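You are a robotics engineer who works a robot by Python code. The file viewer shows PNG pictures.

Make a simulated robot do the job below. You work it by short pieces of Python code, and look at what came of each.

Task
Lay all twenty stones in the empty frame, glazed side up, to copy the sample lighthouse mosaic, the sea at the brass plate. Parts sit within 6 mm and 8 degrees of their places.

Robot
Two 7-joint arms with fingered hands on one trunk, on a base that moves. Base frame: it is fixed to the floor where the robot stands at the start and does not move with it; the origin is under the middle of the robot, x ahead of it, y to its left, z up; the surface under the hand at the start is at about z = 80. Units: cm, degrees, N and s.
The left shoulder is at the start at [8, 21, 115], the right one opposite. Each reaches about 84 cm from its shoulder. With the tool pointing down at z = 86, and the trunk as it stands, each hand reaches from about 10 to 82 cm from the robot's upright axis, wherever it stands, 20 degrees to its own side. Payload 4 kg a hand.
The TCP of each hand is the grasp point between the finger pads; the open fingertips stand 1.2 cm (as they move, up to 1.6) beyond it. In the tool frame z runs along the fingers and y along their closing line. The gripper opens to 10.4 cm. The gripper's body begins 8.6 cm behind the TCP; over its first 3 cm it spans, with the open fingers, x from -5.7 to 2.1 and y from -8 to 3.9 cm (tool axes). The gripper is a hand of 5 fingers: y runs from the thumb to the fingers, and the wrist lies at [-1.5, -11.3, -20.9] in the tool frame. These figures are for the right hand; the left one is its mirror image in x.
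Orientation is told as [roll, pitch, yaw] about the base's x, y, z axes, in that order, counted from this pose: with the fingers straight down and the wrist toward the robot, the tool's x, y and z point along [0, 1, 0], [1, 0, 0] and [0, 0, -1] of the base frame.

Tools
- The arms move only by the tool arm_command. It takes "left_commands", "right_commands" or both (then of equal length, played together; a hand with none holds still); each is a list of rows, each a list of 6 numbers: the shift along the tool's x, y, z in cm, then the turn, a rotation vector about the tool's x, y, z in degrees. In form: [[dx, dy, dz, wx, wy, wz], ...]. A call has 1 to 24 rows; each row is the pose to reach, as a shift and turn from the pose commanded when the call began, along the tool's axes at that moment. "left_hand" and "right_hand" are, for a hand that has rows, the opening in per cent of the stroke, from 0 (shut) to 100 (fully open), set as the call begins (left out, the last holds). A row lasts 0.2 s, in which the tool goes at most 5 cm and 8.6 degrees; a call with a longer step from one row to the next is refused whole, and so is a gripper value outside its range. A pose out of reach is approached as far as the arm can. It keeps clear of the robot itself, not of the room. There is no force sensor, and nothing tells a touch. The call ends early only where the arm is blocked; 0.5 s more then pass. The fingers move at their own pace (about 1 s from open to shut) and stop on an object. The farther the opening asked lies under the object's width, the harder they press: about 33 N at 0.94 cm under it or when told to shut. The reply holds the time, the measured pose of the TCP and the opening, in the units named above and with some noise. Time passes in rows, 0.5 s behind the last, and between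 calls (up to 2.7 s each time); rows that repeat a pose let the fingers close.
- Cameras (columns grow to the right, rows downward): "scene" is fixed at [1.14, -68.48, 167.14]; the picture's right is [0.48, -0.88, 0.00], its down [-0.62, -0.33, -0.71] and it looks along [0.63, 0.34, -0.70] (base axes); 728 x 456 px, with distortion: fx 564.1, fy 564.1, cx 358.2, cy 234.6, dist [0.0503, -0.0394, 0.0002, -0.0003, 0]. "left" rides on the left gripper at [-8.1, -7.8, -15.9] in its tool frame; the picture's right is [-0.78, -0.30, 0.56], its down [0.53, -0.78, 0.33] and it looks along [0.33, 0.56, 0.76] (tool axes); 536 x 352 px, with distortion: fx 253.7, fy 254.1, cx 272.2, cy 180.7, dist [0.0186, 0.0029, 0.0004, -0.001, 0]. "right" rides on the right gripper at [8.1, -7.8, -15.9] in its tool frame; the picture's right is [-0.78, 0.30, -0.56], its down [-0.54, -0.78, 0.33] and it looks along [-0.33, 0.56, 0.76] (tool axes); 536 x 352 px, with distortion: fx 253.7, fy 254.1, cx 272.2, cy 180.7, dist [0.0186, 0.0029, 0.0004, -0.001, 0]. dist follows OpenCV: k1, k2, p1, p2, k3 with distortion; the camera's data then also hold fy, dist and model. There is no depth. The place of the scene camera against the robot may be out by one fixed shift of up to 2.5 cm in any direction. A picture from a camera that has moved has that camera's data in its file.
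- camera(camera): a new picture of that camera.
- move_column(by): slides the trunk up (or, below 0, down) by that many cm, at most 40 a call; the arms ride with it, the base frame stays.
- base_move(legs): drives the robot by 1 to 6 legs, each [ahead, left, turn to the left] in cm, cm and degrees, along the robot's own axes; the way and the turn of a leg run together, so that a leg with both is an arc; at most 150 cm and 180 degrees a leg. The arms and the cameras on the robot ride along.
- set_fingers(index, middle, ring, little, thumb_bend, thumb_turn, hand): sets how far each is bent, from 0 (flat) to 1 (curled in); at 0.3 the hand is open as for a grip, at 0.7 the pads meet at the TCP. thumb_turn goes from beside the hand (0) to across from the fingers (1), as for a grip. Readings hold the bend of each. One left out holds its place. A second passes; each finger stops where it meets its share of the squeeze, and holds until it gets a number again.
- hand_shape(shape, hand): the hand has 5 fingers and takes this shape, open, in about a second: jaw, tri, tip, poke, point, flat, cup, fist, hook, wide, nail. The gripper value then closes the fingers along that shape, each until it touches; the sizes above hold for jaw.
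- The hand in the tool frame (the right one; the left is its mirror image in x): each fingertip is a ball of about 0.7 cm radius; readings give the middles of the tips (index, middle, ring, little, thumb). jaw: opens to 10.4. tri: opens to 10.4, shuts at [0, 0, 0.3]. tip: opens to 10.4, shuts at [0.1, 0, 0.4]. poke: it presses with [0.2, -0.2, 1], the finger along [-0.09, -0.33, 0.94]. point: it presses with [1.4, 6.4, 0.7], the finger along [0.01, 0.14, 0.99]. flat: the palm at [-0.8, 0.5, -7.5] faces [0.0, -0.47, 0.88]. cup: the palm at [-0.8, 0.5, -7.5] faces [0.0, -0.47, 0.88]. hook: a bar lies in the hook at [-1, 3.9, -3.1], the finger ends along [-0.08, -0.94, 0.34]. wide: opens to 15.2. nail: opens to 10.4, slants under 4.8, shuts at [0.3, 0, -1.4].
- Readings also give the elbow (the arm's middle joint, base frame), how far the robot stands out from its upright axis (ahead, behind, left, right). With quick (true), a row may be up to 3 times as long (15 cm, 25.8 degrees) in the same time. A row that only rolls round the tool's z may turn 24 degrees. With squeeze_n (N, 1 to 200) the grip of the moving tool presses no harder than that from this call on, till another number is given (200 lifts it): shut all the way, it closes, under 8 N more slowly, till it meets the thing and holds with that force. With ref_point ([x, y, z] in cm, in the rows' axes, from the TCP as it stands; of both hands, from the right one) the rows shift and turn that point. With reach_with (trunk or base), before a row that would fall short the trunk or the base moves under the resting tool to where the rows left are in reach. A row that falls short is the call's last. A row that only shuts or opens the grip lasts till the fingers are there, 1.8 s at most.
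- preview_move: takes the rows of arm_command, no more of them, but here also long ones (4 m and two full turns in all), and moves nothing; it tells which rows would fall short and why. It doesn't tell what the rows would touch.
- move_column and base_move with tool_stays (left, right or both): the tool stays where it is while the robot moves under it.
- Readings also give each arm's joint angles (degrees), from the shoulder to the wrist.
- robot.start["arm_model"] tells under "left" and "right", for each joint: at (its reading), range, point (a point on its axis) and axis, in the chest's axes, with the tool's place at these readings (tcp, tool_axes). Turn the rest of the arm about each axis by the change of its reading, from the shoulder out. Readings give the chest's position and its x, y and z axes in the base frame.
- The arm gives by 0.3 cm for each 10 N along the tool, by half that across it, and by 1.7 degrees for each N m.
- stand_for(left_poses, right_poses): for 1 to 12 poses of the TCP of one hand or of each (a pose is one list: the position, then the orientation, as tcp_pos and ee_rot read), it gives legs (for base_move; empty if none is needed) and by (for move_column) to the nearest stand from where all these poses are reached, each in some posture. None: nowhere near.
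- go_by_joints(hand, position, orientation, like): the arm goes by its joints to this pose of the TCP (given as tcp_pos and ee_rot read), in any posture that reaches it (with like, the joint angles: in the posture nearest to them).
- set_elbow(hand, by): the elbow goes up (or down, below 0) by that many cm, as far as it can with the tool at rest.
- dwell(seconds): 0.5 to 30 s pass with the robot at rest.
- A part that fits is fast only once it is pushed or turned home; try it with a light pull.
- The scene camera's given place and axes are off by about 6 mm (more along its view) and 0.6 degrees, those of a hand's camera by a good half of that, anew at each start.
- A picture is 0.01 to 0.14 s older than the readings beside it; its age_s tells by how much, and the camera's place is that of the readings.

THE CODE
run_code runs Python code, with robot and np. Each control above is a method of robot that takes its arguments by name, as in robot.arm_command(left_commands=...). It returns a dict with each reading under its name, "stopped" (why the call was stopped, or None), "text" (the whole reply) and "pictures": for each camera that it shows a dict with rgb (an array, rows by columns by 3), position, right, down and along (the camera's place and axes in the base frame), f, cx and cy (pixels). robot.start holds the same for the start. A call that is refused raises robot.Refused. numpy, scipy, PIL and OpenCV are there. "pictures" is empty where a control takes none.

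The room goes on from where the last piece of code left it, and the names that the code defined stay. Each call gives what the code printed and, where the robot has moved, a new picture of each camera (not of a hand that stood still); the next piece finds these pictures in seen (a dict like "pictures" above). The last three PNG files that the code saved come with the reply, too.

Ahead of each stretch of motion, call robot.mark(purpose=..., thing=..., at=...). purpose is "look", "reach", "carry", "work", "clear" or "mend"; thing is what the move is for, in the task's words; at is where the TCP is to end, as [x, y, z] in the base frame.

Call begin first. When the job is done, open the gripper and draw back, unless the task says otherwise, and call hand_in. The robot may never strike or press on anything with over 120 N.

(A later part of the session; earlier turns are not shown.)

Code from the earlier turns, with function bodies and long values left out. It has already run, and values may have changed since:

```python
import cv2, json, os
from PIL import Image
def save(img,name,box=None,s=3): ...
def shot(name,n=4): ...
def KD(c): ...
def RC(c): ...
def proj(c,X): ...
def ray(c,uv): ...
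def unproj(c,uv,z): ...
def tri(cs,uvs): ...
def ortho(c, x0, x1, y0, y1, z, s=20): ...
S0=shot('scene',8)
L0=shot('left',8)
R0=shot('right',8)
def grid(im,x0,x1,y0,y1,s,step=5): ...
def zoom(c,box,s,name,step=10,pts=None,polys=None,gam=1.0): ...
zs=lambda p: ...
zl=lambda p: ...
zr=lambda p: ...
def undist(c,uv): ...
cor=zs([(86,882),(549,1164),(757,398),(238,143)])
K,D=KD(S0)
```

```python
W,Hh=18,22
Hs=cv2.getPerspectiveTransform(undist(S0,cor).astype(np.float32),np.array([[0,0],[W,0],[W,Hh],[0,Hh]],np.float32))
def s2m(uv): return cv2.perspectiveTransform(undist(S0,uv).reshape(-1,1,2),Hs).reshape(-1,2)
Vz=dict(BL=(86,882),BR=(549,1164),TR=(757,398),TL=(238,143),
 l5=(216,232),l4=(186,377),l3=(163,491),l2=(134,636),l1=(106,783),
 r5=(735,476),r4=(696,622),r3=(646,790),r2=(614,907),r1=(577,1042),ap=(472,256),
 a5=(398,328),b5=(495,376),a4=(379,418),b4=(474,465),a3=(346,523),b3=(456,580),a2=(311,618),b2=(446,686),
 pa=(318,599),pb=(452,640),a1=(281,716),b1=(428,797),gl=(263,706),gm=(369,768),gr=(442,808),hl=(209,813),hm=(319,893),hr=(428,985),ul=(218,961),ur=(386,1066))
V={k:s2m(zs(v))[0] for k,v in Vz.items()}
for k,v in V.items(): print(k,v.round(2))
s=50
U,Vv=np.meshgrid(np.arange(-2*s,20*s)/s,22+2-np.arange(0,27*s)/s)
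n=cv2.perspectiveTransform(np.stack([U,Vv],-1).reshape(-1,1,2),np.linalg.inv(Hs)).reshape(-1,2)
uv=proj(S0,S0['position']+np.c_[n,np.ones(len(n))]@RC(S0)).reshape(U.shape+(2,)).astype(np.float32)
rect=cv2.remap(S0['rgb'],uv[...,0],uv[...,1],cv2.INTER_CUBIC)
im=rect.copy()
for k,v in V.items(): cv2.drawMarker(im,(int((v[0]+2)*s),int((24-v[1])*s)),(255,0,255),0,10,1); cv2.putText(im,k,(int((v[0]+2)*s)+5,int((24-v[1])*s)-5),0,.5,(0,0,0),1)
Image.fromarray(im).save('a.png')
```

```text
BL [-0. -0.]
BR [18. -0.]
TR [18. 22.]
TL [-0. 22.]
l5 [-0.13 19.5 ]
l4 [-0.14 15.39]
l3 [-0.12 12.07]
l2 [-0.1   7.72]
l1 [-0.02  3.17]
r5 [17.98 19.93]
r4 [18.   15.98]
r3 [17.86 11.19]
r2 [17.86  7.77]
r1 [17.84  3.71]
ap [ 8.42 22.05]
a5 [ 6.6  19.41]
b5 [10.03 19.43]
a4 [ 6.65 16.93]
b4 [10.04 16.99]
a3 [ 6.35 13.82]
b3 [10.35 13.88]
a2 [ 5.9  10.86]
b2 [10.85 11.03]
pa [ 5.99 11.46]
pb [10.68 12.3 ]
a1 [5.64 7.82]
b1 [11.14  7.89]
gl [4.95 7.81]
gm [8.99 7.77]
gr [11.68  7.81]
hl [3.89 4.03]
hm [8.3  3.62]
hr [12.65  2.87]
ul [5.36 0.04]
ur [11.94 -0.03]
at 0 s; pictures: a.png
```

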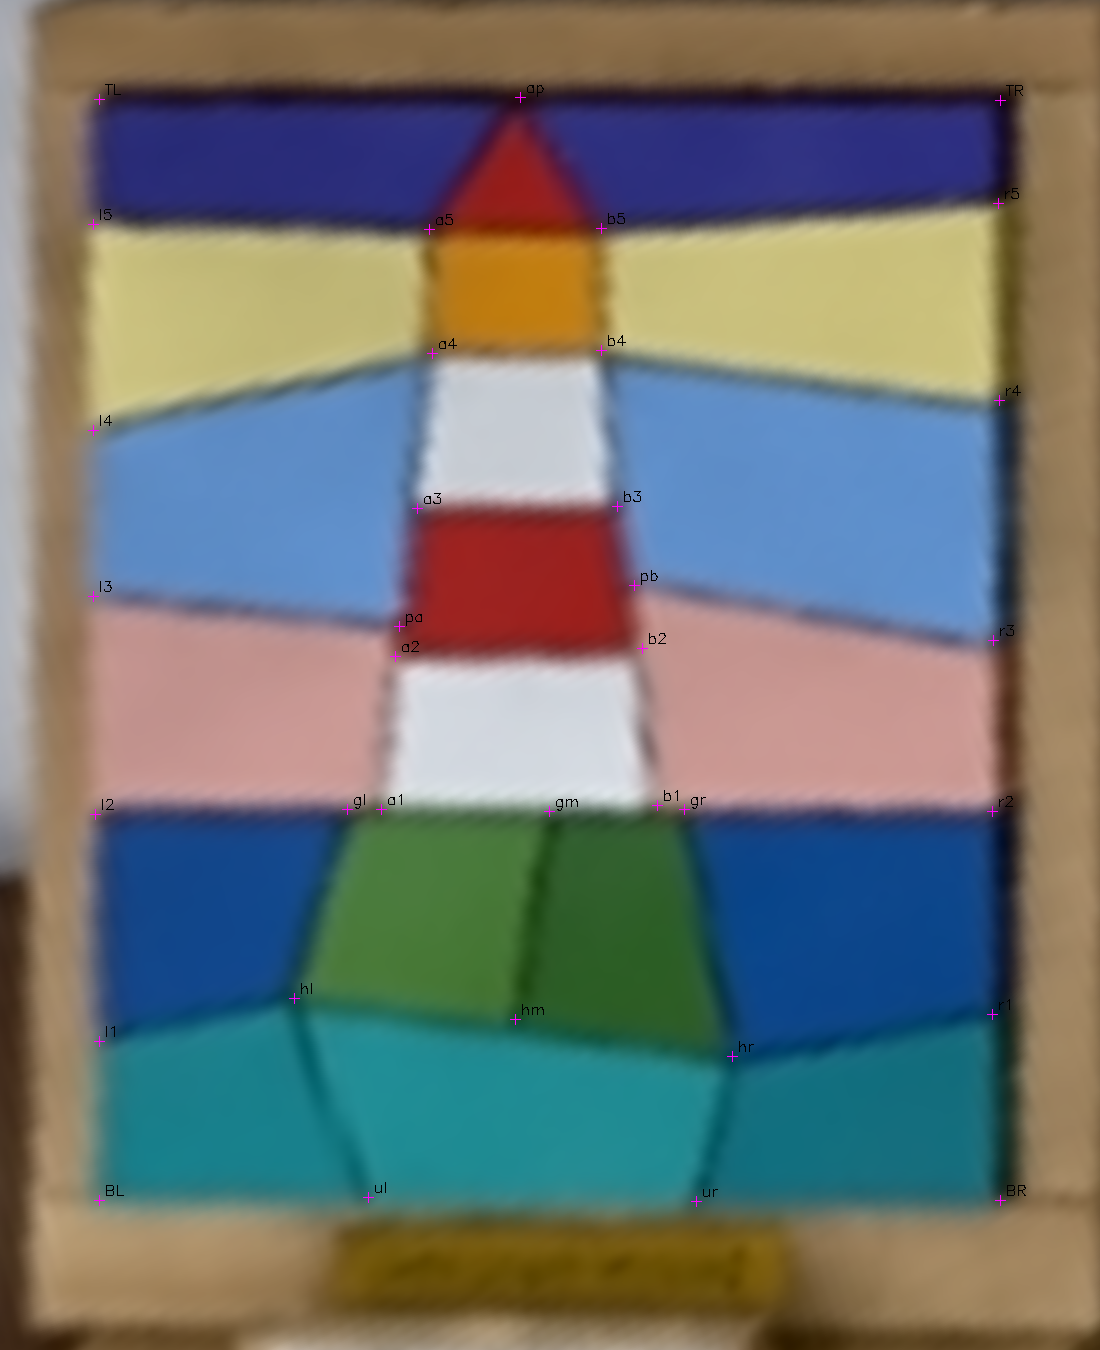

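```python
from scipy.ndimage import map_coordinates, gaussian_filter, gaussian_filter1d
cx_=8.35
V=dict(BL=(0,0),BR=(18,0),TR=(18,22),TL=(0,22),l5=(0,19.6),l4=(0,15.45),l3=(0,12.1),l2=(0,7.8),l1=(0,3.2),
 r5=(18,19.95),r4=(18,15.9),r3=(18,11.15),r2=(18,7.8),r1=(18,3.8),ap=(8.37,22),a5=(6.65,19.4),b5=(10.07,19.4),a4=(6.65,16.95),b4=(10.07,16.95),
 a3=(6.32,13.9),b3=(10.42,13.9),a2=(5.98,10.9),b2=(10.8,10.9),pa=(6.04,11.42),pb=(10.62,12.3),a1=(5.62,7.8),b1=(11.18,7.8),
 gl=(4.97,7.8),gm=(9.05,7.8),gr=(11.7,7.8),hl=(3.88,4.1),hm=(8.35,3.45),hr=(12.68,2.85),ul=(5.38,0),ur=(11.97,0))
V={k:np.array(v,float) for k,v in V.items()}
ST=dict(tealL='BL ul hl l1',tealM='ul ur hr hl',tealR='ur BR r1 hr',dblueL='l1 hl gl l2',greenL='hl hm gm gl',greenR='hm hr gr gm',dblueR='hr r1 r2 gr',
 pinkL='l2 a1 pa l3',white2='a1 b1 b2 a2',pinkR='b1 r2 r3 pb',red='a2 b2 b3 a3',blueL='l3 pa a4 l4',blueR='pb r3 r4 b4',white1='a3 b3 b4 a4',
 yellowL='l4 a4 a5 l5',yellowR='b4 r4 r5 b5',orange='a4 b4 b5 a5',indigoL='l5 a5 ap TL',indigoR='b5 r5 TR ap',roof='a5 b5 ap')
ST={k:v.split() for k,v in ST.items()}
def centroid(P):
    x,y=P[:,0],P[:,1];x2,y2=np.roll(x,-1),np.roll(y,-1);c=x*y2-x2*y;A=c.sum()/2
    return np.array([((x+x2)*c).sum(),((y+y2)*c).sum()])/(6*A)
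def inset(P,d):
    E=np.roll(P,-1,0)-P;E/=np.linalg.norm(E,axis=1,keepdims=True);N=np.c_[-E[:,1],E[:,0]]
    N0=np.roll(N,1,0); d=np.broadcast_to(d,len(P)); d0=np.roll(d,1)
    det=N0[:,0]*N[:,1]-N0[:,1]*N[:,0]
    return P+np.c_[d0*N[:,1]-d*N0[:,1],N0[:,0]*d-N[:,0]*d0]/det[:,None]
def R2(a): a=np.radians(a); return np.array([[np.cos(a),-np.sin(a)],[np.sin(a),np.cos(a)]])
CEN={k:centroid(np.array([V[n] for n in v])) for k,v in ST.items()}
SH={k:inset(np.array([V[n] for n in v]),0.06)-CEN[k] for k,v in ST.items()}
zb=lambda p:np.array(p)/5+[100,100]
zc=lambda p:np.array(p)/4+[280,220]
obs={'yel1':zb([(474,148),(504,223),(578,205),(517,133)]),'whiteS':zb([(790,184),(833,217),(877,194),(843,164)]),
'tealBig':zb([(266,255),(373,322),(413,274),(327,226)]),'db1':zb([(607,273),(666,313),(738,286),(684,251)]),
'tealS':zb([(103,345),(131,406),(209,386),(165,327)]),'pink1':zb([(425,368),(511,431),(571,387),(470,332)]),
'blue1':zb([(750,386),(873,449),(918,397),(808,336)]),'grD':zb([(254,514),(300,520),(362,462),(287,440)]),
'pink2':zb([(594,478),(644,545),(720,524),(678,446)]),
'yel2':zc([(371,123),(441,210),(485,200),(445,106)]),'ind1':zc([(622,80),(648,198),(696,195),(676,96)]),'db2':zc([(694,158),(766,228),(828,178),(746,126)]),
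'whiteB':zc([(237,276),(325,310),(356,272),(262,238)]),'red':zc([(581,290),(647,327),(688,292),(608,252)]),'org':zc([(97,420),(167,426),(178,386),(108,379)]),
'grL':zc([(436,383),(454,459),(550,452),(520,383)]),'blue2':zc([(260,533),(326,641),(434,595),(324,497)]),'ind2':zc([(467,733),(644,817),(666,780),(468,668)]),'roof':zc([(1187,367),(1262,376),(1226,331)])}
OB={k:unproj(S0,v,81.7)[:,:2] for k,v in obs.items()}
OB['teal3']=unproj(L0,zl([(174,1148),(228,1208),(331,1110),(233,1062)]),81.7)[:,:2]
def rigid(A,B):
    a=A.mean(0);b=B.mean(0);H=(A-a).T@(B-b);th=np.degrees(np.arctan2(H[0,1]-H[1,0],H[0,0]+H[1,1]));t=b-R2(th)@a
    return t,th,np.sqrt(((A@R2(th).T+t-B)**2).sum(1).mean())
for k,P in OB.items():
    res=[]
    for n,Sx in SH.items():
        if len(Sx)!=len(P): continue
        for r in range(len(P)):
            t,th,e=rigid(Sx,np.roll(P,r,0)); res.append((round(e,2),n,t.round(1).tolist(),round(th)))
    res.sort(); print(k,res[:3])
```

```text
yel1 [(np.float64(0.22), 'yellowR', [90.3, 25.3], -121), (np.float64(0.52), 'yellowL', [90.3, 25.3], 52), (np.float64(0.58), 'pinkR', [90.4, 25.4], 60)]
whiteS [(np.float64(0.08), 'white1', [97.4, 10.5], -112), (np.float64(0.29), 'white1', [97.5, 10.4], 68), (np.float64(0.37), 'red', [97.4, 10.5], -112)]
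tealBig [(np.float64(0.26), 'tealM', [80.0, 27.8], 84), (np.float64(0.48), 'pinkR', [80.0, 27.8], 85), (np.float64(0.6), 'blueR', [80.0, 28.0], 87)]
db1 [(np.float64(0.3), 'dblueL', [87.0, 13.0], 68), (np.float64(0.3), 'greenL', [87.1, 13.0], -104), (np.float64(0.38), 'greenL', [87.2, 13.1], 76)]
tealS [(np.float64(0.27), 'tealR', [69.6, 30.6], -122), (np.float64(0.35), 'white2', [69.8, 30.7], 60), (np.float64(0.4), 'pinkL', [69.7, 30.7], 63)]
pink1 [(np.float64(0.25), 'pinkR', [76.7, 15.6], 83), (np.float64(0.49), 'pinkR', [76.8, 16.0], -97), (np.float64(0.51), 'yellowL', [76.7, 15.5], 76)]
blue1 [(np.float64(0.14), 'blueR', [83.8, 0.9], 89), (np.float64(0.3), 'blueR', [83.8, 0.8], -91), (np.float64(0.54), 'pinkR', [83.8, 1.0], -94)]
grD [(np.float64(0.17), 'greenR', [66.7, 18.6], 105), (np.float64(0.53), 'white2', [66.5, 18.6], -165), (np.float64(0.55), 'red', [66.5, 18.6], -165)]
pink2 [(np.float64(0.07), 'pinkL', [73.6, 3.6], -119), (np.float64(0.3), 'dblueR', [73.6, 3.6], -127), (np.float64(0.43), 'pinkL', [73.5, 3.5], 61)]
yel2 [(np.float64(0.15), 'yellowL', [73.9, -36.2], -135), (np.float64(0.52), 'yellowR', [74.0, -36.2], 51), (np.float64(0.53), 'pinkR', [73.9, -36.3], -128)]
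ind1 [(np.float64(0.22), 'indigoL', [80.5, -46.1], 32), (np.float64(0.65), 'yellowR', [80.7, -46.0], 30), (np.float64(0.72), 'yellowR', [80.2, -46.3], -149)]
db2 [(np.float64(0.2), 'dblueR', [80.7, -51.4], 62), (np.float64(0.34), 'pinkL', [80.8, -51.4], 71), (np.float64(0.6), 'pinkL', [80.9, -51.3], -109)]
whiteB [(np.float64(0.17), 'white2', [63.6, -33.8], 92), (np.float64(0.3), 'white2', [63.5, -33.8], -88), (np.float64(0.35), 'red', [63.6, -33.7], 92)]
red [(np.float64(0.16), 'red', [70.5, -48.7], 81), (np.float64(0.25), 'white1', [70.5, -48.7], 81), (np.float64(0.38), 'red', [70.4, -48.6], -99)]
org [(np.float64(0.05), 'orange', [53.3, -31.0], -69), (np.float64(0.05), 'orange', [53.3, -31.0], 111), (np.float64(0.37), 'white1', [53.3, -31.0], 111)]
grL [(np.float64(0.1), 'greenL', [60.2, -45.9], -136), (np.float64(0.25), 'dblueL', [60.1, -45.9], 36), (np.float64(0.35), 'greenL', [60.3, -45.9], 44)]
blue2 [(np.float64(0.15), 'blueL', [49.8, -43.5], -119), (np.float64(0.59), 'yellowL', [49.8, -43.5], 58), (np.float64(0.63), 'pinkL', [49.9, -43.3], 65)]
ind2 [(np.float64(0.11), 'indigoR', [46.7, -55.2], -94), (np.float64(0.72), 'tealM', [46.7, -55.2], -87), (np.float64(0.72), 'yellowR', [46.6, -55.1], 91)]
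roof [(np.float64(0.16), 'roof', [80.0, -74.8], -74), (np.float64(0.21), 'roof', [80.0, -74.8], 165), (np.float64(0.31), 'roof', [80.0, -74.8], 46)]
teal3 [(np.float64(0.13), 'tealL', [62.8, 4.8], -75), (np.float64(0.55), 'greenL', [62.8, 4.9], -58), (np.float64(0.56), 'greenL', [62.8, 5.0], -148)]
at 0 s; pictures: none, as the robot has not moved
```

```python
lib=r'''
class BA:
    def __init__(s): s.p={};s.pr={};s.obs={}
    def add(s,k,v,sd,mean=None):
        v=np.atleast_1d(np.array(v,float)); s.p[k]=v.copy(); s.pr[k]=(v.copy() if mean is None else np.atleast_1d(np.array(mean,float)),np.broadcast_to(np.array(sd,float),v.shape).copy())
    def solve(s,free=None,keys=None,it=6,hub=0.35,verbose=False):
        obs=[s.obs[k] for k in (keys if keys is not None else s.obs)]
        if free is None: free=list(s.p)
        used=set(d for o in obs for d in o[1]); free=[k for k in free if k in used]
        obs=[o for o in obs if any(d in free for d in o[1])]
        idx={};n=0
        for k in free: idx[k]=n;n+=len(s.p[k])
        for _ in range(it):
            A=np.zeros((n,n));b=np.zeros(n);rs=[]
            for k in free:
                m,sd=s.pr[k];i=idx[k]+np.arange(len(m));A[i,i]+=1/sd**2;b[i]+=(m-s.p[k])/sd**2
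            for f,deps,sg in obs:
                r=f(s.p)
                if len(r)==0: continue
                rs.append(r);J=[];ii=[]
                for d in deps:
                    if d not in idx: continue
                    for j in range(len(s.p[d])):
                        s.p[d][j]+=1e-4;J.append((f(s.p)-r)/1e-4);s.p[d][j]-=1e-4;ii.append(idx[d]+j)
                J=np.array(J);w=1/(1+(r/hub)**2)/sg**2
                A[np.ix_(ii,ii)]+=(J*w)@J.T;b[ii]-=(J*w)@r
            dx=np.linalg.solve(A,b)
            for k in free: s.p[k]+=dx[idx[k]:idx[k]+len(s.p[k])]
            if np.abs(dx).max()<1e-3:break
        C=np.sqrt(np.diag(np.linalg.inv(A)));s.sd={k:C[idx[k]:idx[k]+len(s.p[k])] for k in free}
        rs=np.concatenate(rs);return float(np.median(np.abs(rs))*1.48),len(rs)
def rv(w):
    w=np.radians(w);t=np.linalg.norm(w)
    Kx=np.array([[0,-w[2],w[1]],[w[2],0,-w[0]],[-w[1],w[0],0]])
    if t<1e-9: return np.eye(3)+Kx
    return np.eye(3)+np.sin(t)/t*Kx+(1-np.cos(t))/t**2*Kx@Kx
VIEW={}
def campose(vn,p):
    c=VIEW[vn];m=p['cam_'+c['name']]+p['v_'+vn];Rm=c['R0']
    return c['position']+m[:3]@Rm, rv(m[3:]).T@Rm
def cam(vn):
    c=dict(VIEW[vn]);c['position'],Rm=campose(vn,B.p);c['right'],c['down'],c['along']=Rm;return c
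def addview(vn,c,sd=None):
    c=dict(c);U,_,Vt=np.linalg.svd(RC(c));c['R0']=U@Vt;c['g']=gaussian_filter(c['rgb'].astype(np.float32),(0.5,0.5,0));VIEW[vn]=c
    B.add('v_'+vn,np.zeros(6),sd if sd is not None else ([0.04]*3+[0.1]*3 if c['name']!='scene' else 1e-4))
def prof(c,a,b,out,rin,rout,trim=1.8,sp=1.5):
    # a,b 3D ends; out: 3D point on the outer side
    pa,pb=proj(c,np.array([a,b]))
    if pa[0]<-5000 or pb[0]<-5000:
        ts=np.linspace(0,1,41);q=proj(c,a+ts[:,None]*(b-a));ok=q[:,0]>-5000
        if ok.sum()<3: return None
        a,b=a+ts[ok][0]*(b-a),a+ts[ok][-1]*(b-a);pa,pb=proj(c,np.array([a,b]))
    Ln=np.linalg.norm(pb-pa)
    if Ln<2*trim+1: return None
    n=int(min(max((Ln-2*trim)/sp,2),70));ts=np.linspace(trim/Ln,1-trim/Ln,n)
    X=a+ts[:,None]*(b-a);q=proj(c,X);T=proj(c,X+1e-3*(b-a))-q;T/=np.linalg.norm(T,axis=1,keepdims=True)+1e-12
    N=np.c_[T[:,1],-T[:,0]];N*=np.sign(((proj(c,X+0.01*out)-q)*N).sum(1))[:,None]
    h,w=c['rgb'].shape[:2];ok=(q[:,0]>3)&(q[:,0]<w-4)&(q[:,1]>3)&(q[:,1]<h-4)
    if 'mask' in c:
        qi=np.clip(np.round(q).astype(int),0,[w-1,h-1]);ok&=~c['mask'][qi[:,1],qi[:,0]]
    if ok.sum()<2: return None
    q,N,T=q[ok],N[ok],T[ok];ds=np.arange(-rin-2,rout+2.01,0.25)
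    pts=q[:,None]+ds[None,:,None]*N[:,None];F=0
    for o in(-0.6,0.6):
        pp=(pts+o*T[:,None]).astype(np.float32);F=F+cv2.remap(c['g'],pp[...,0],pp[...,1],cv2.INTER_CUBIC,borderMode=cv2.BORDER_REPLICATE)/2
    return q,N,ds,F
def edgepts(c,a,b,out,rin,rout,col=None,mode='first',thr=3.0,tol=0.22):
    r=prof(c,a,b,out,rin,rout)
    if r is None: return np.zeros((0,2))
    q,N,ds,F=r;G=np.linalg.norm(gaussian_filter1d(F,1.3,axis=1,order=1),axis=2)*4;o=[]
    for i in range(len(q)):
        g=G[i];pk=[j for j in range(8,len(ds)-8) if g[j]>=g[j-1] and g[j]>g[j+1] and g[j]>thr]
        if not pk: continue
        gm=max(g[j] for j in pk)
        if mode=='first': pk=[j for j in pk if g[j]>0.2*gm]
        else: pk=sorted([j for j in pk if g[j]>0.4*gm],key=lambda j:abs(ds[j]))
        for j in pk:
            if col is not None and np.linalg.norm(F[i,j-8]-col)>tol*np.linalg.norm(col)+6: continue
            if col is not None and mode=='first' and np.linalg.norm(F[i,j+6]-col)<np.linalg.norm(F[i,j-6]-col)+3: continue
            d=ds[j]+0.25*0.5*(g[j-1]-g[j+1])/(g[j-1]-2*g[j]+g[j+1]);o.append(q[i]+d*N[i]);break
    return np.array(o).reshape(-1,2)
def mkobs(key,vn,geo,deps,pts,sg=0.5,bias=None):
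    # geo(p)->(A,Bv) arrays of edge ends; pts: list per edge of pixel arrays
    c=VIEW[vn];ei=np.concatenate([np.full(len(q),i) for i,q in enumerate(pts)]).astype(int)
    if len(ei)<3: B.obs.pop(key,None);return 0
    uv=np.concatenate(pts);n=undist(c,uv);d=np.c_[n,np.ones(len(n))];f=c['f']
    def fn(p):
        C,Rm=campose(vn,p);A,Bv=geo(p);l=np.cross((A-C)@Rm.T,(Bv-C)@Rm.T);l/=np.linalg.norm(l[:,:2],axis=1,keepdims=True)
        r=(l[ei]*d).sum(1)*f
        if bias is not None: r=r+bias[ei]*p['bias_'+c['name']][0]
        return r
    B.obs[key]=(fn,['cam_'+c['name'],'v_'+vn]+deps+(['bias_'+c['name']] if bias is not None else []),sg);PTS[key]=uv
    return len(uv)
PTS={}
def tablez(p,xy): return p['tz'][0]
def stone_top(p,n,pk):
    q=p[pk];P=p['sh_'+n].reshape(-1,2)
    if len(q)==3:
        z=(p['tz'][0] if pk.startswith('t') else p['fz'][0])+p['h'][0]
        return np.c_[P@R2(q[2]).T+q[:2],np.full(len(P),z)],np.array([0,0,1.])
    Rm=rv([q[4],q[5],0]);X=np.c_[P@R2(q[2]).T,np.zeros(len(P))]@Rm.T+[q[0],q[1],q[3]]
    return X,Rm[:,2]
def topcol(c,X):
    m=X.mean(0);Q=np.concatenate([m+(X-m)*f for f in(0.0,0.25,0.45,0.6)]+[m+((X+np.roll(X,1,0))/2-m)*f for f in(0.3,0.6)]);q=proj(c,Q);h,w=c['rgb'].shape[:2]
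    ok=(q[:,0]>1)&(q[:,0]<w-2)&(q[:,1]>1)&(q[:,1]<h-2)
    if 'mask' in c:
        qi=np.clip(np.round(q).astype(int),0,[w-1,h-1]);ok&=~c['mask'][qi[:,1],qi[:,0]]
    if ok.sum()<3: return None
    q=np.round(q[ok]).astype(int);return np.median(c['g'][q[:,1],q[:,0]],0)
def meas_stone(vn,n,pk,rin=2.5,rout=2.5,bottom=False,skip=(),sg=0.5):
    c=cam(vn);X,up=stone_top(B.p,n,pk);col=topcol(c,X);key=(vn,n,pk)
    if col is None: B.obs.pop(key,None);return 0
    k=len(X);pts=[];pb=[];bias=[];h=B.p['h'][0]
    for i in range(k):
        a,b=X[i],X[(i+1)%k];o=np.cross(b-a,up);o/=np.linalg.norm(o)
        pts.append(edgepts(c,a,b,o,rin,rout,col) if i not in skip else np.zeros((0,2)))
        face=(c['position']-a)@o
        w=0
        if face>0:
            u=proj(c,np.array([a,b,(a+b)/2-h*up]));t=u[1]-u[0];w=abs(t[0]*(u[2]-u[0])[1]-t[1]*(u[2]-u[0])[0])/np.linalg.norm(t)
        if 0<w<2.2: pts[-1]=pts[-1][:0] if w>0.5 and k>3 and c['name']!='scene' else pts[-1]
        bias.append(1. if face<=0 else 0.)
        pb.append(edgepts(c,a-h*up,b-h*up,o,1.5,1.5,None,'near') if(bottom and w>3.5 and i not in skip) else np.zeros((0,2)))
    def geo(p):
        X,up=stone_top(p,n,pk);Xb=X-p['h'][0]*up
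        return np.r_[X,Xb],np.r_[np.roll(X,-1,0),np.roll(Xb,-1,0)]
    return mkobs(key,vn,geo,[pk,'sh_'+n,'h']+([('tz' if pk.startswith('t') else 'fz')] if len(B.p[pk])==3 else []),pts+pb,sg,np.array(bias+[0]*k))
def f2w(uv,z=0,p=None,fk=None):
    p=p or B.p;q=p[fk or FK];uv=np.asarray(uv,float);xy=(uv-[9,11])@R2(q[2]).T+q[:2]
    return np.concatenate([xy,np.full(xy.shape[:-1]+(1,),z)],-1)
def w2f(xy):
    q=B.p[FK];return (np.asarray(xy)[...,:2]-q[:2])@R2(q[2])+[9,11]
def frame_edges(p,fk=None):
    wi,hi,rs,rt,rb=p['fd'];I=np.array([[-wi,-hi],[wi,-hi],[wi,hi],[-wi,hi]])/2+[9,11]
    O=I+np.array([[-rs,-rb],[rs,-rb],[rs,rt],[-rs,rt]])
    zt=p['rz'][0];L=[f2w(O,zt,p,fk),f2w(I,zt,p,fk),f2w(I,p['fz'][0],p,fk)]
    return np.concatenate(L),np.concatenate([np.roll(x,-1,0) for x in L])
def meas_frame(vn,r=2.0,use=range(12),sg=0.7):
    c=cam(vn);A,Bv=frame_edges(B.p);pts=[];fk=FK
    for i in range(12):
        a,b=A[i],Bv[i];o=np.cross(b-a,[0,0,1.]);o/=np.linalg.norm(o)
        if i>=4:o=-o
        face=(c['position']-a)@o/(c['position'][2]-a[2]);q=np.zeros((0,2))
        if i in use:
            if i<8:
                X=a+np.linspace(0.03,0.97,30)[:,None]*(b-a)-0.6*o;u=np.round(proj(c,X)).astype(int);h,w=c['rgb'].shape[:2]
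                u=u[(u[:,0]>0)&(u[:,0]<w)&(u[:,1]>0)&(u[:,1]<h)]
                cc=c['g'][u[:,1],u[:,0]];cc=cc[(cc[:,0]>1.06*cc[:,1])&(cc[:,1]>1.1*cc[:,2])&(cc[:,0]>95)&(cc[:,2]>0.42*cc[:,0])]
                if len(cc)>2 and (face<0 or face>0.3): q=edgepts(c,a,b,o,r,r,np.median(cc,0),'first',tol=0.15)
            elif face>0.3: q=edgepts(c,a,b,o,min(r,1.5),r,None,'near')
        pts.append(q)
    return mkobs((vn,'frame',fk),vn,lambda p:frame_edges(p,fk),[fk,'fd','rz','fz'],pts,sg)
def show(vn,box,s,name,stones=(),frame=True,pts=True,gam=1.0,extra=()):
    c=cam(vn);polys=[]
    for n,pk in stones:
        X,up=stone_top(B.p,n,pk);polys.append(proj(c,X))
    for X in extra: polys.append(proj(c,X))
    if frame:
        A,Bv=frame_edges(B.p)
        for i in range(8):
            q=proj(c,A[i]+np.linspace(0,1,12)[:,None]*(Bv[i]-A[i]));q=q[q[:,0]>-5000]
            if len(q)>1: polys.append(np.r_[q,q[::-1]])
    im=zoom(c,box,s,None,step=20,polys=polys,gam=gam)
    if pts:
        for k,uv in PTS.items():
            if k[0]==vn and k in B.obs:
                for u in uv: cv2.circle(im,(int(round((u[0]-int(box[0]))*s)),int(round((u[1]-int(box[1]))*s))),1,(0,255,0),-1)
    if name: Image.fromarray(im).save(name)
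    return im
'''
exec(lib)
B=BA();FK='F0'
B.add('cam_scene',np.zeros(6),[1.5]*3+[0.5]*3);B.add('cam_left',np.zeros(6),[0.25]*3+[0.3]*3);B.add('cam_right',np.zeros(6),[0.25]*3+[0.3]*3)
for k in('scene','left','right'):B.add('bias_'+k,0,0.2)
B.add('tz',80.3,2);B.add('fz',81.0,2);B.add('rz',81.5,2);B.add('h',1.2,0.5);B.add('fd',[18.5,22.5,1.6,1.6,2.8],1);B.add('F0',[67.3,-15.6,-104.3],[3,3,3])
for n in ST:B.add('sh_'+n,SH[n].ravel(),0.08)
init=dict(yellowR=(90.3,25.3,-121),white1=(97.4,10.5,-112),tealM=(80,27.8,84),dblueL=(87,13,68),tealR=(69.6,30.6,-122),pinkR=(76.7,15.6,83),blueR=(83.8,.9,89),greenR=(66.7,18.6,105),pinkL=(73.6,3.6,-119),
 yellowL=(73.9,-36.2,-135),indigoL=(80.5,-46.1,32),dblueR=(80.7,-51.4,62),white2=(63.6,-33.8,92),red=(70.5,-48.7,81),orange=(53.3,-31,-69),greenL=(60.2,-45.9,-136),blueL=(49.8,-43.5,-119),indigoR=(46.7,-55.2,-94),roof=(80,-74.8,-74),tealL=(62.8,4.8,-75))
for n,v in init.items():B.add('t_'+n,v,[5,5,20])
addview('S0',S0);addview('L0',L0);addview('R0',R0)
# coarse start from clicked points
def ptobs(key,vn,fn3,deps,uv,sg=1.0):
    c=VIEW[vn];n=undist(c,uv)
    def fn(p):
        C,Rm=campose(vn,p);Y=(fn3(p)-C)@Rm.T;return ((Y[:,:2]/Y[:,2:]-n)*c['f']).ravel()
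    B.obs[key]=(fn,['cam_'+c['name'],'v_'+vn]+deps,sg)
fr=lambda ii:(lambda p:frame_edges(p)[0][ii])
ptobs('c1','L0',fr([3,2,0,4,5]),['F0','fd','rz'],zl([(320,582),(914,303),(492,1208),(516,1114),(1228,946)]))
ptobs('c2','R0',fr([1,2,5,6]),['F0','fd','rz'],zr([(349,593),(856,294),(384,508),(811,279)]))
ptobs('c3','S0',fr([3,2,0]),['F0','fd','rz'],zb([(964,456),(1305,682),(486,762)]))
nm=dict(yel1='yellowR',whiteS='white1',tealBig='tealM',db1='dblueL',tealS='tealR',pink1='pinkR',blue1='blueR',grD='greenR',pink2='pinkL',yel2='yellowL',ind1='indigoL',db2='dblueR',whiteB='white2',red='red',org='orange',grL='greenL',blue2='blueL',ind2='indigoR',roof='roof')
def clickstone(vn,n,uv,pk=None):
    pk=pk or 't_'+n;q=proj(cam(vn),stone_top(B.p,n,pk)[0]);q=q-q.mean(0)+uv.mean(0)
    r=min(range(len(uv)),key=lambda r:((np.roll(uv,r,0)-q)**2).sum())
    ptobs(('c',vn,n),vn,lambda p:stone_top(p,n,pk)[0],[pk,'tz','h'],np.roll(uv,r,0))
for k,n in nm.items():clickstone('S0',n,obs[k])
clickstone('L0','tealL',zl([(174,1148),(228,1208),(331,1110),(233,1062)]))
clickstone('L0','pinkL',zl([(126,930),(250,926),(264,841),(133,843)]))
clickstone('L0','blueR',zl([(66,688),(103,754),(252,670),(204,610)]))
clickstone('R0','blueL',zr([(814,882),(889,1020),(997,953),(884,834)]))
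clickstone('R0','greenL',zr([(984,703),(1003,792),(1084,790),(1058,710)]))
clickstone('R0','orange',zr([(599,708),(689,732),(708,680),(618,653)]))
clickstone('R0','white2',zr([(771,539),(867,593),(899,558),(796,490)]))
clickstone('R0','yellowL',zr([(904,380),(975,499),(1012,492),(972,380)]))
print(B.solve(hub=1.5))
for k in('cam_scene','cam_left','cam_right','tz','rz','h','fd','F0'):print(k,B.p[k].round(2),B.sd[k].round(2))
TS=[(n,'t_'+n) for n in ST]
show('S0',(100,110,620,440),3,'a.png',TS);show('L0',(200,40,536,280),4,'b.png',TS);show('R0',(0,0,330,300),4,'c.png',TS)
```

```text
(0.433133338114297, 238)
cam_scene [ 0.69  0.13  0.01 -0.12 -0.14 -0.33] [0.64 0.64 0.57 0.29 0.3  0.26]
cam_left [-0.1   0.15 -0.01 -0.11 -0.03  0.05] [0.22 0.22 0.22 0.25 0.25 0.25]
cam_right [ 0.11 -0.02  0.11 -0.07  0.12  0.24] [0.22 0.22 0.22 0.25 0.25 0.25]
tz [80.47] [0.58]
rz [82.08] [0.38]
h [1.21] [0.49]
fd [18.22 22.24  1.62  1.56  2.76] [0.21 0.32 0.1  0.29 0.13]
F0 [  66.78  -15.42 -104.3 ] [0.33 0.26 0.28]
at 0 s; pictures: a.png, b.png, c.png
```

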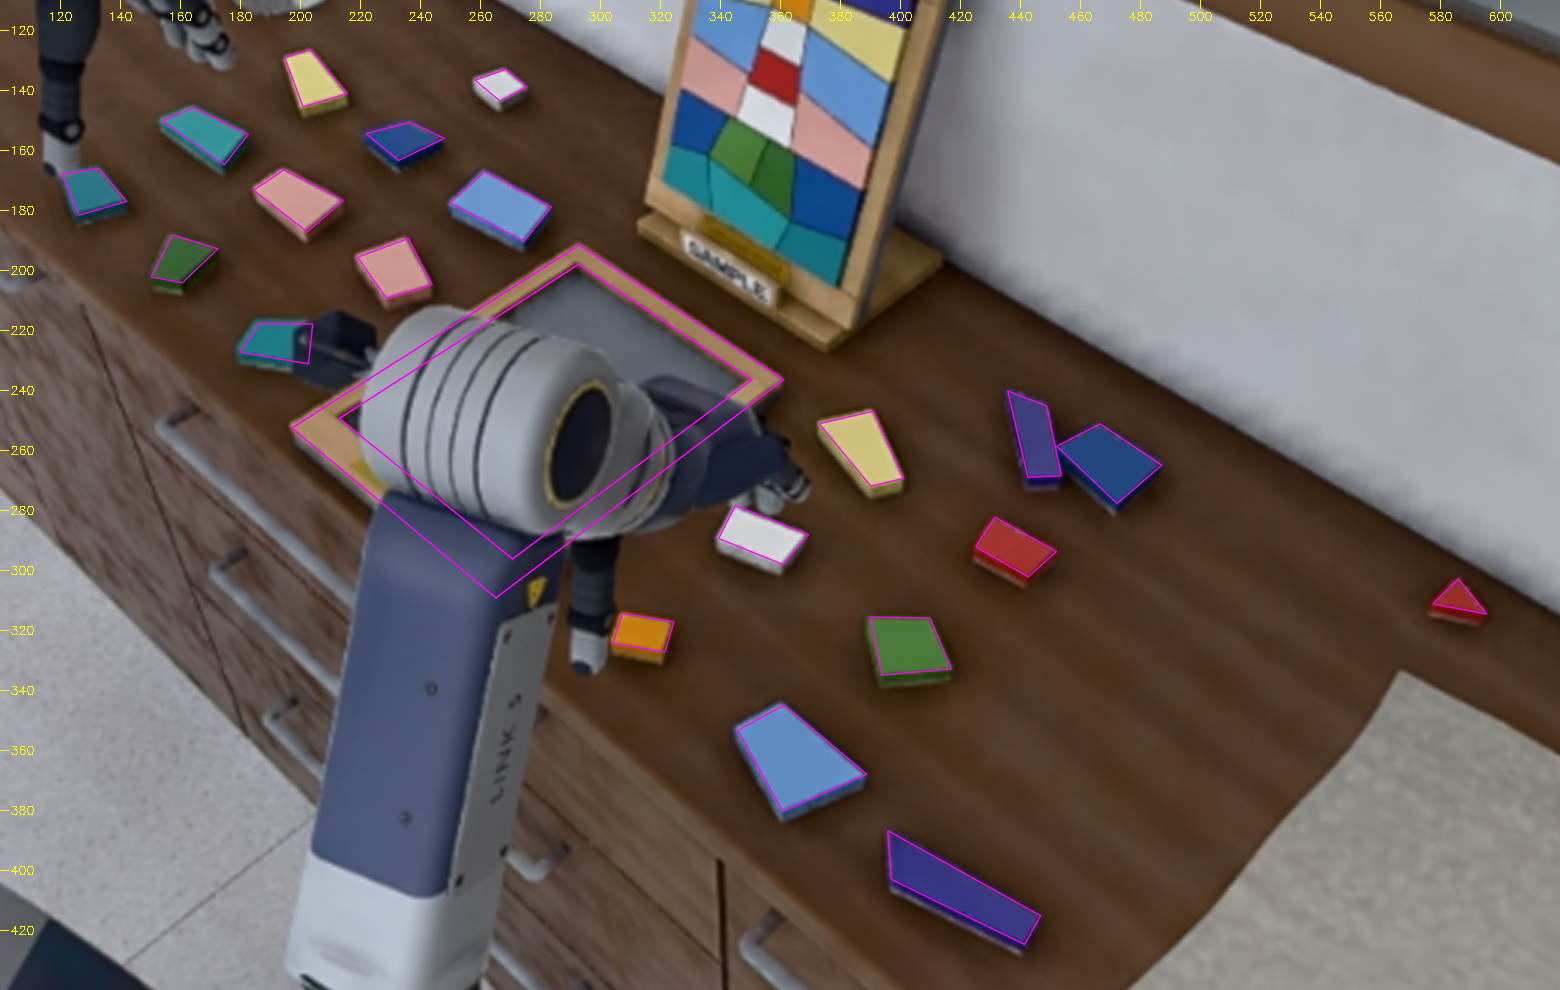

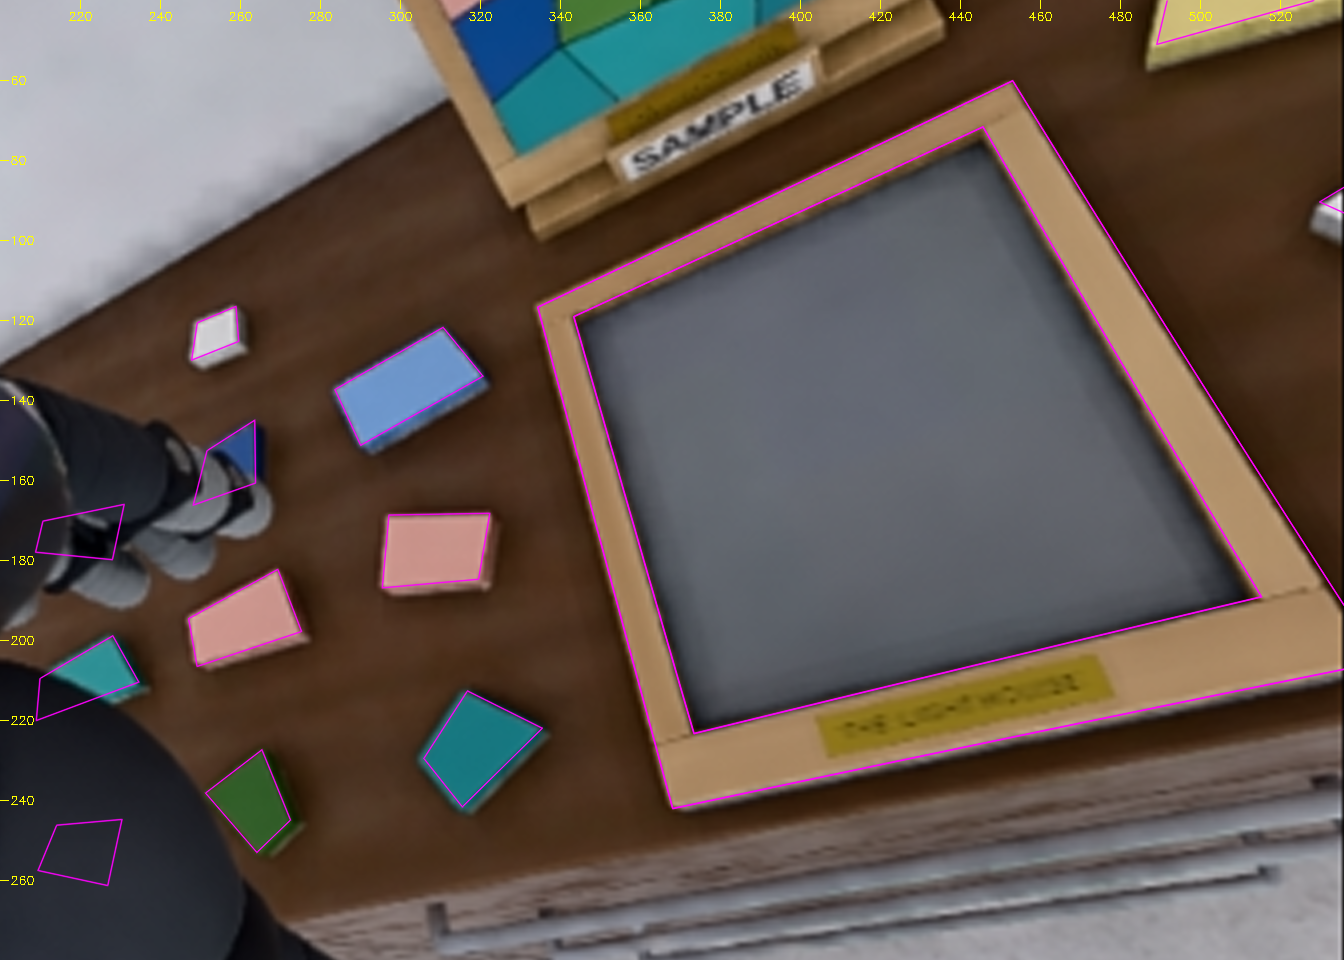

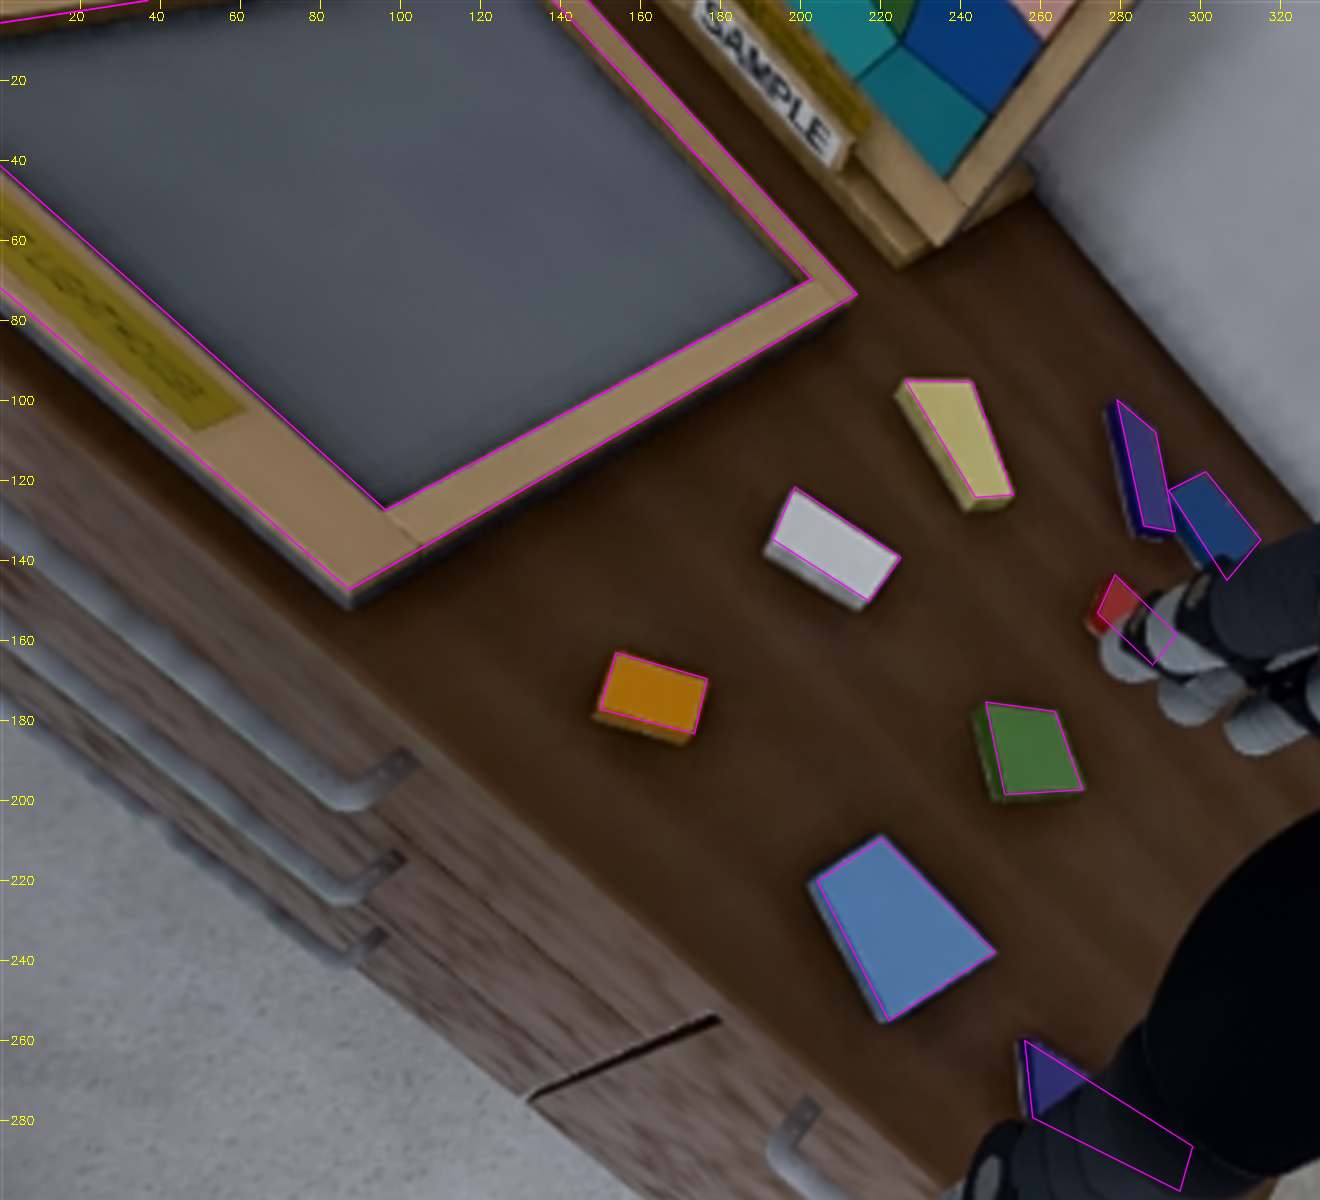

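```python
B.p['fz'][0]=81.3
for k in list(B.obs):
    f,d,sg=B.obs[k];B.obs[k]=(f,d,3.0)
vis={'S0':[n for n in ST if n!='tealL'],'L0':['white1','blueR','pinkL','pinkR','tealL','greenR','yellowL'],'R0':['orange','white2','yellowL','greenL','blueL','indigoL']}
for it in range(3):
    for vn in vis:
        for n in vis[vn]: meas_stone(vn,n,'t_'+n,1.5,1.5,bottom=True)
        meas_frame(vn,1.5)
    print(B.solve())
for k in('cam_scene','cam_left','cam_right','tz','rz','fz','h','fd','F0','bias_scene','bias_left','bias_right'):print(k,B.p[k].round(2),B.sd[k].round(2))
def area(P): x,y=P[:,0],P[:,1];return (x*np.roll(y,-1)-np.roll(x,-1)*y).sum()/2
def perim(P): return np.linalg.norm(np.roll(P,-1,0)-P,axis=1).sum()
for n in ST:
    P=B.p['sh_'+n].reshape(-1,2);print(n,B.p['t_'+n].round(1),'grow',round((area(P)-area(SH[n]))/perim(P),3))
show('S0',(100,110,400,300),5,'a.png',TS);show('L0',(230,40,536,280),4,'b.png',TS);show('R0',(0,0,330,300),4,'c.png',TS)
```

```text
(0.17636604238601686, 2837)
(0.16369745284512088, 2900)
(0.1594471679992155, 2917)
cam_scene [ 0.63  0.54  1.44  0.09 -0.18 -0.51] [0.32 0.26 0.39 0.09 0.16 0.15]
cam_left [-0.09  0.09 -0.06 -0.13  0.24 -0.05] [0.19 0.19 0.18 0.18 0.14 0.18]
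cam_right [ 0.03 -0.02  0.12  0.05  0.13  0.38] [0.19 0.19 0.18 0.15 0.14 0.17]
tz [80.86] [0.27]
rz [82.66] [0.26]
fz [82.03] [0.26]
h [1.23] [0.02]
fd [17.96 22.06  1.61  1.61  2.8 ] [0.09 0.1  0.02 0.02 0.02]
F0 [  66.41  -15.53 -104.4 ] [0.22 0.21 0.2 ]
bias_scene [-0.14] [0.08]
bias_left [-0.11] [0.1]
bias_right [-0.07] [0.09]
tealL [ 62.4   4.8 -73.7] grow 0.039
tealM [78.7 26.3 84.1] grow 0.023
tealR [  68.6   29.  -123.2] grow 0.02
dblueL [85.8 11.9 72.4] grow 0.004
greenL [  59.9  -46.3 -134.6] grow 0.01
greenR [ 65.7  17.1 103.9] grow -0.007
dblueR [ 80.2 -51.5  63.7] grow -0.001
pinkL [  72.6    2.5 -118.2] grow 0.023
white2 [ 63.2 -34.2  92.3] grow -0.05
pinkR [75.6 14.3 82.1] grow -0.018
red [ 70.2 -48.9  82.1] grow -0.001
blueL [  49.8  -44.  -119. ] grow 0.005
blueR [82.7 -0.2 90. ] grow -0.015
white1 [  95.9    9.4 -111.4] grow 0.005
yellowL [  73.5  -36.6 -133.6] grow -0.004
yellowR [  88.7   23.7 -122.3] grow 0.0
orange [ 53.  -31.7 -74.2] grow -0.028
indigoL [ 80.  -46.3  32.4] grow 0.008
indigoR [ 46.8 -55.4 -94.1] grow 0.002
roof [ 79.9 -74.5 -75.5] grow 0.013
at 0 s; pictures: a.png, b.png, c.png
```

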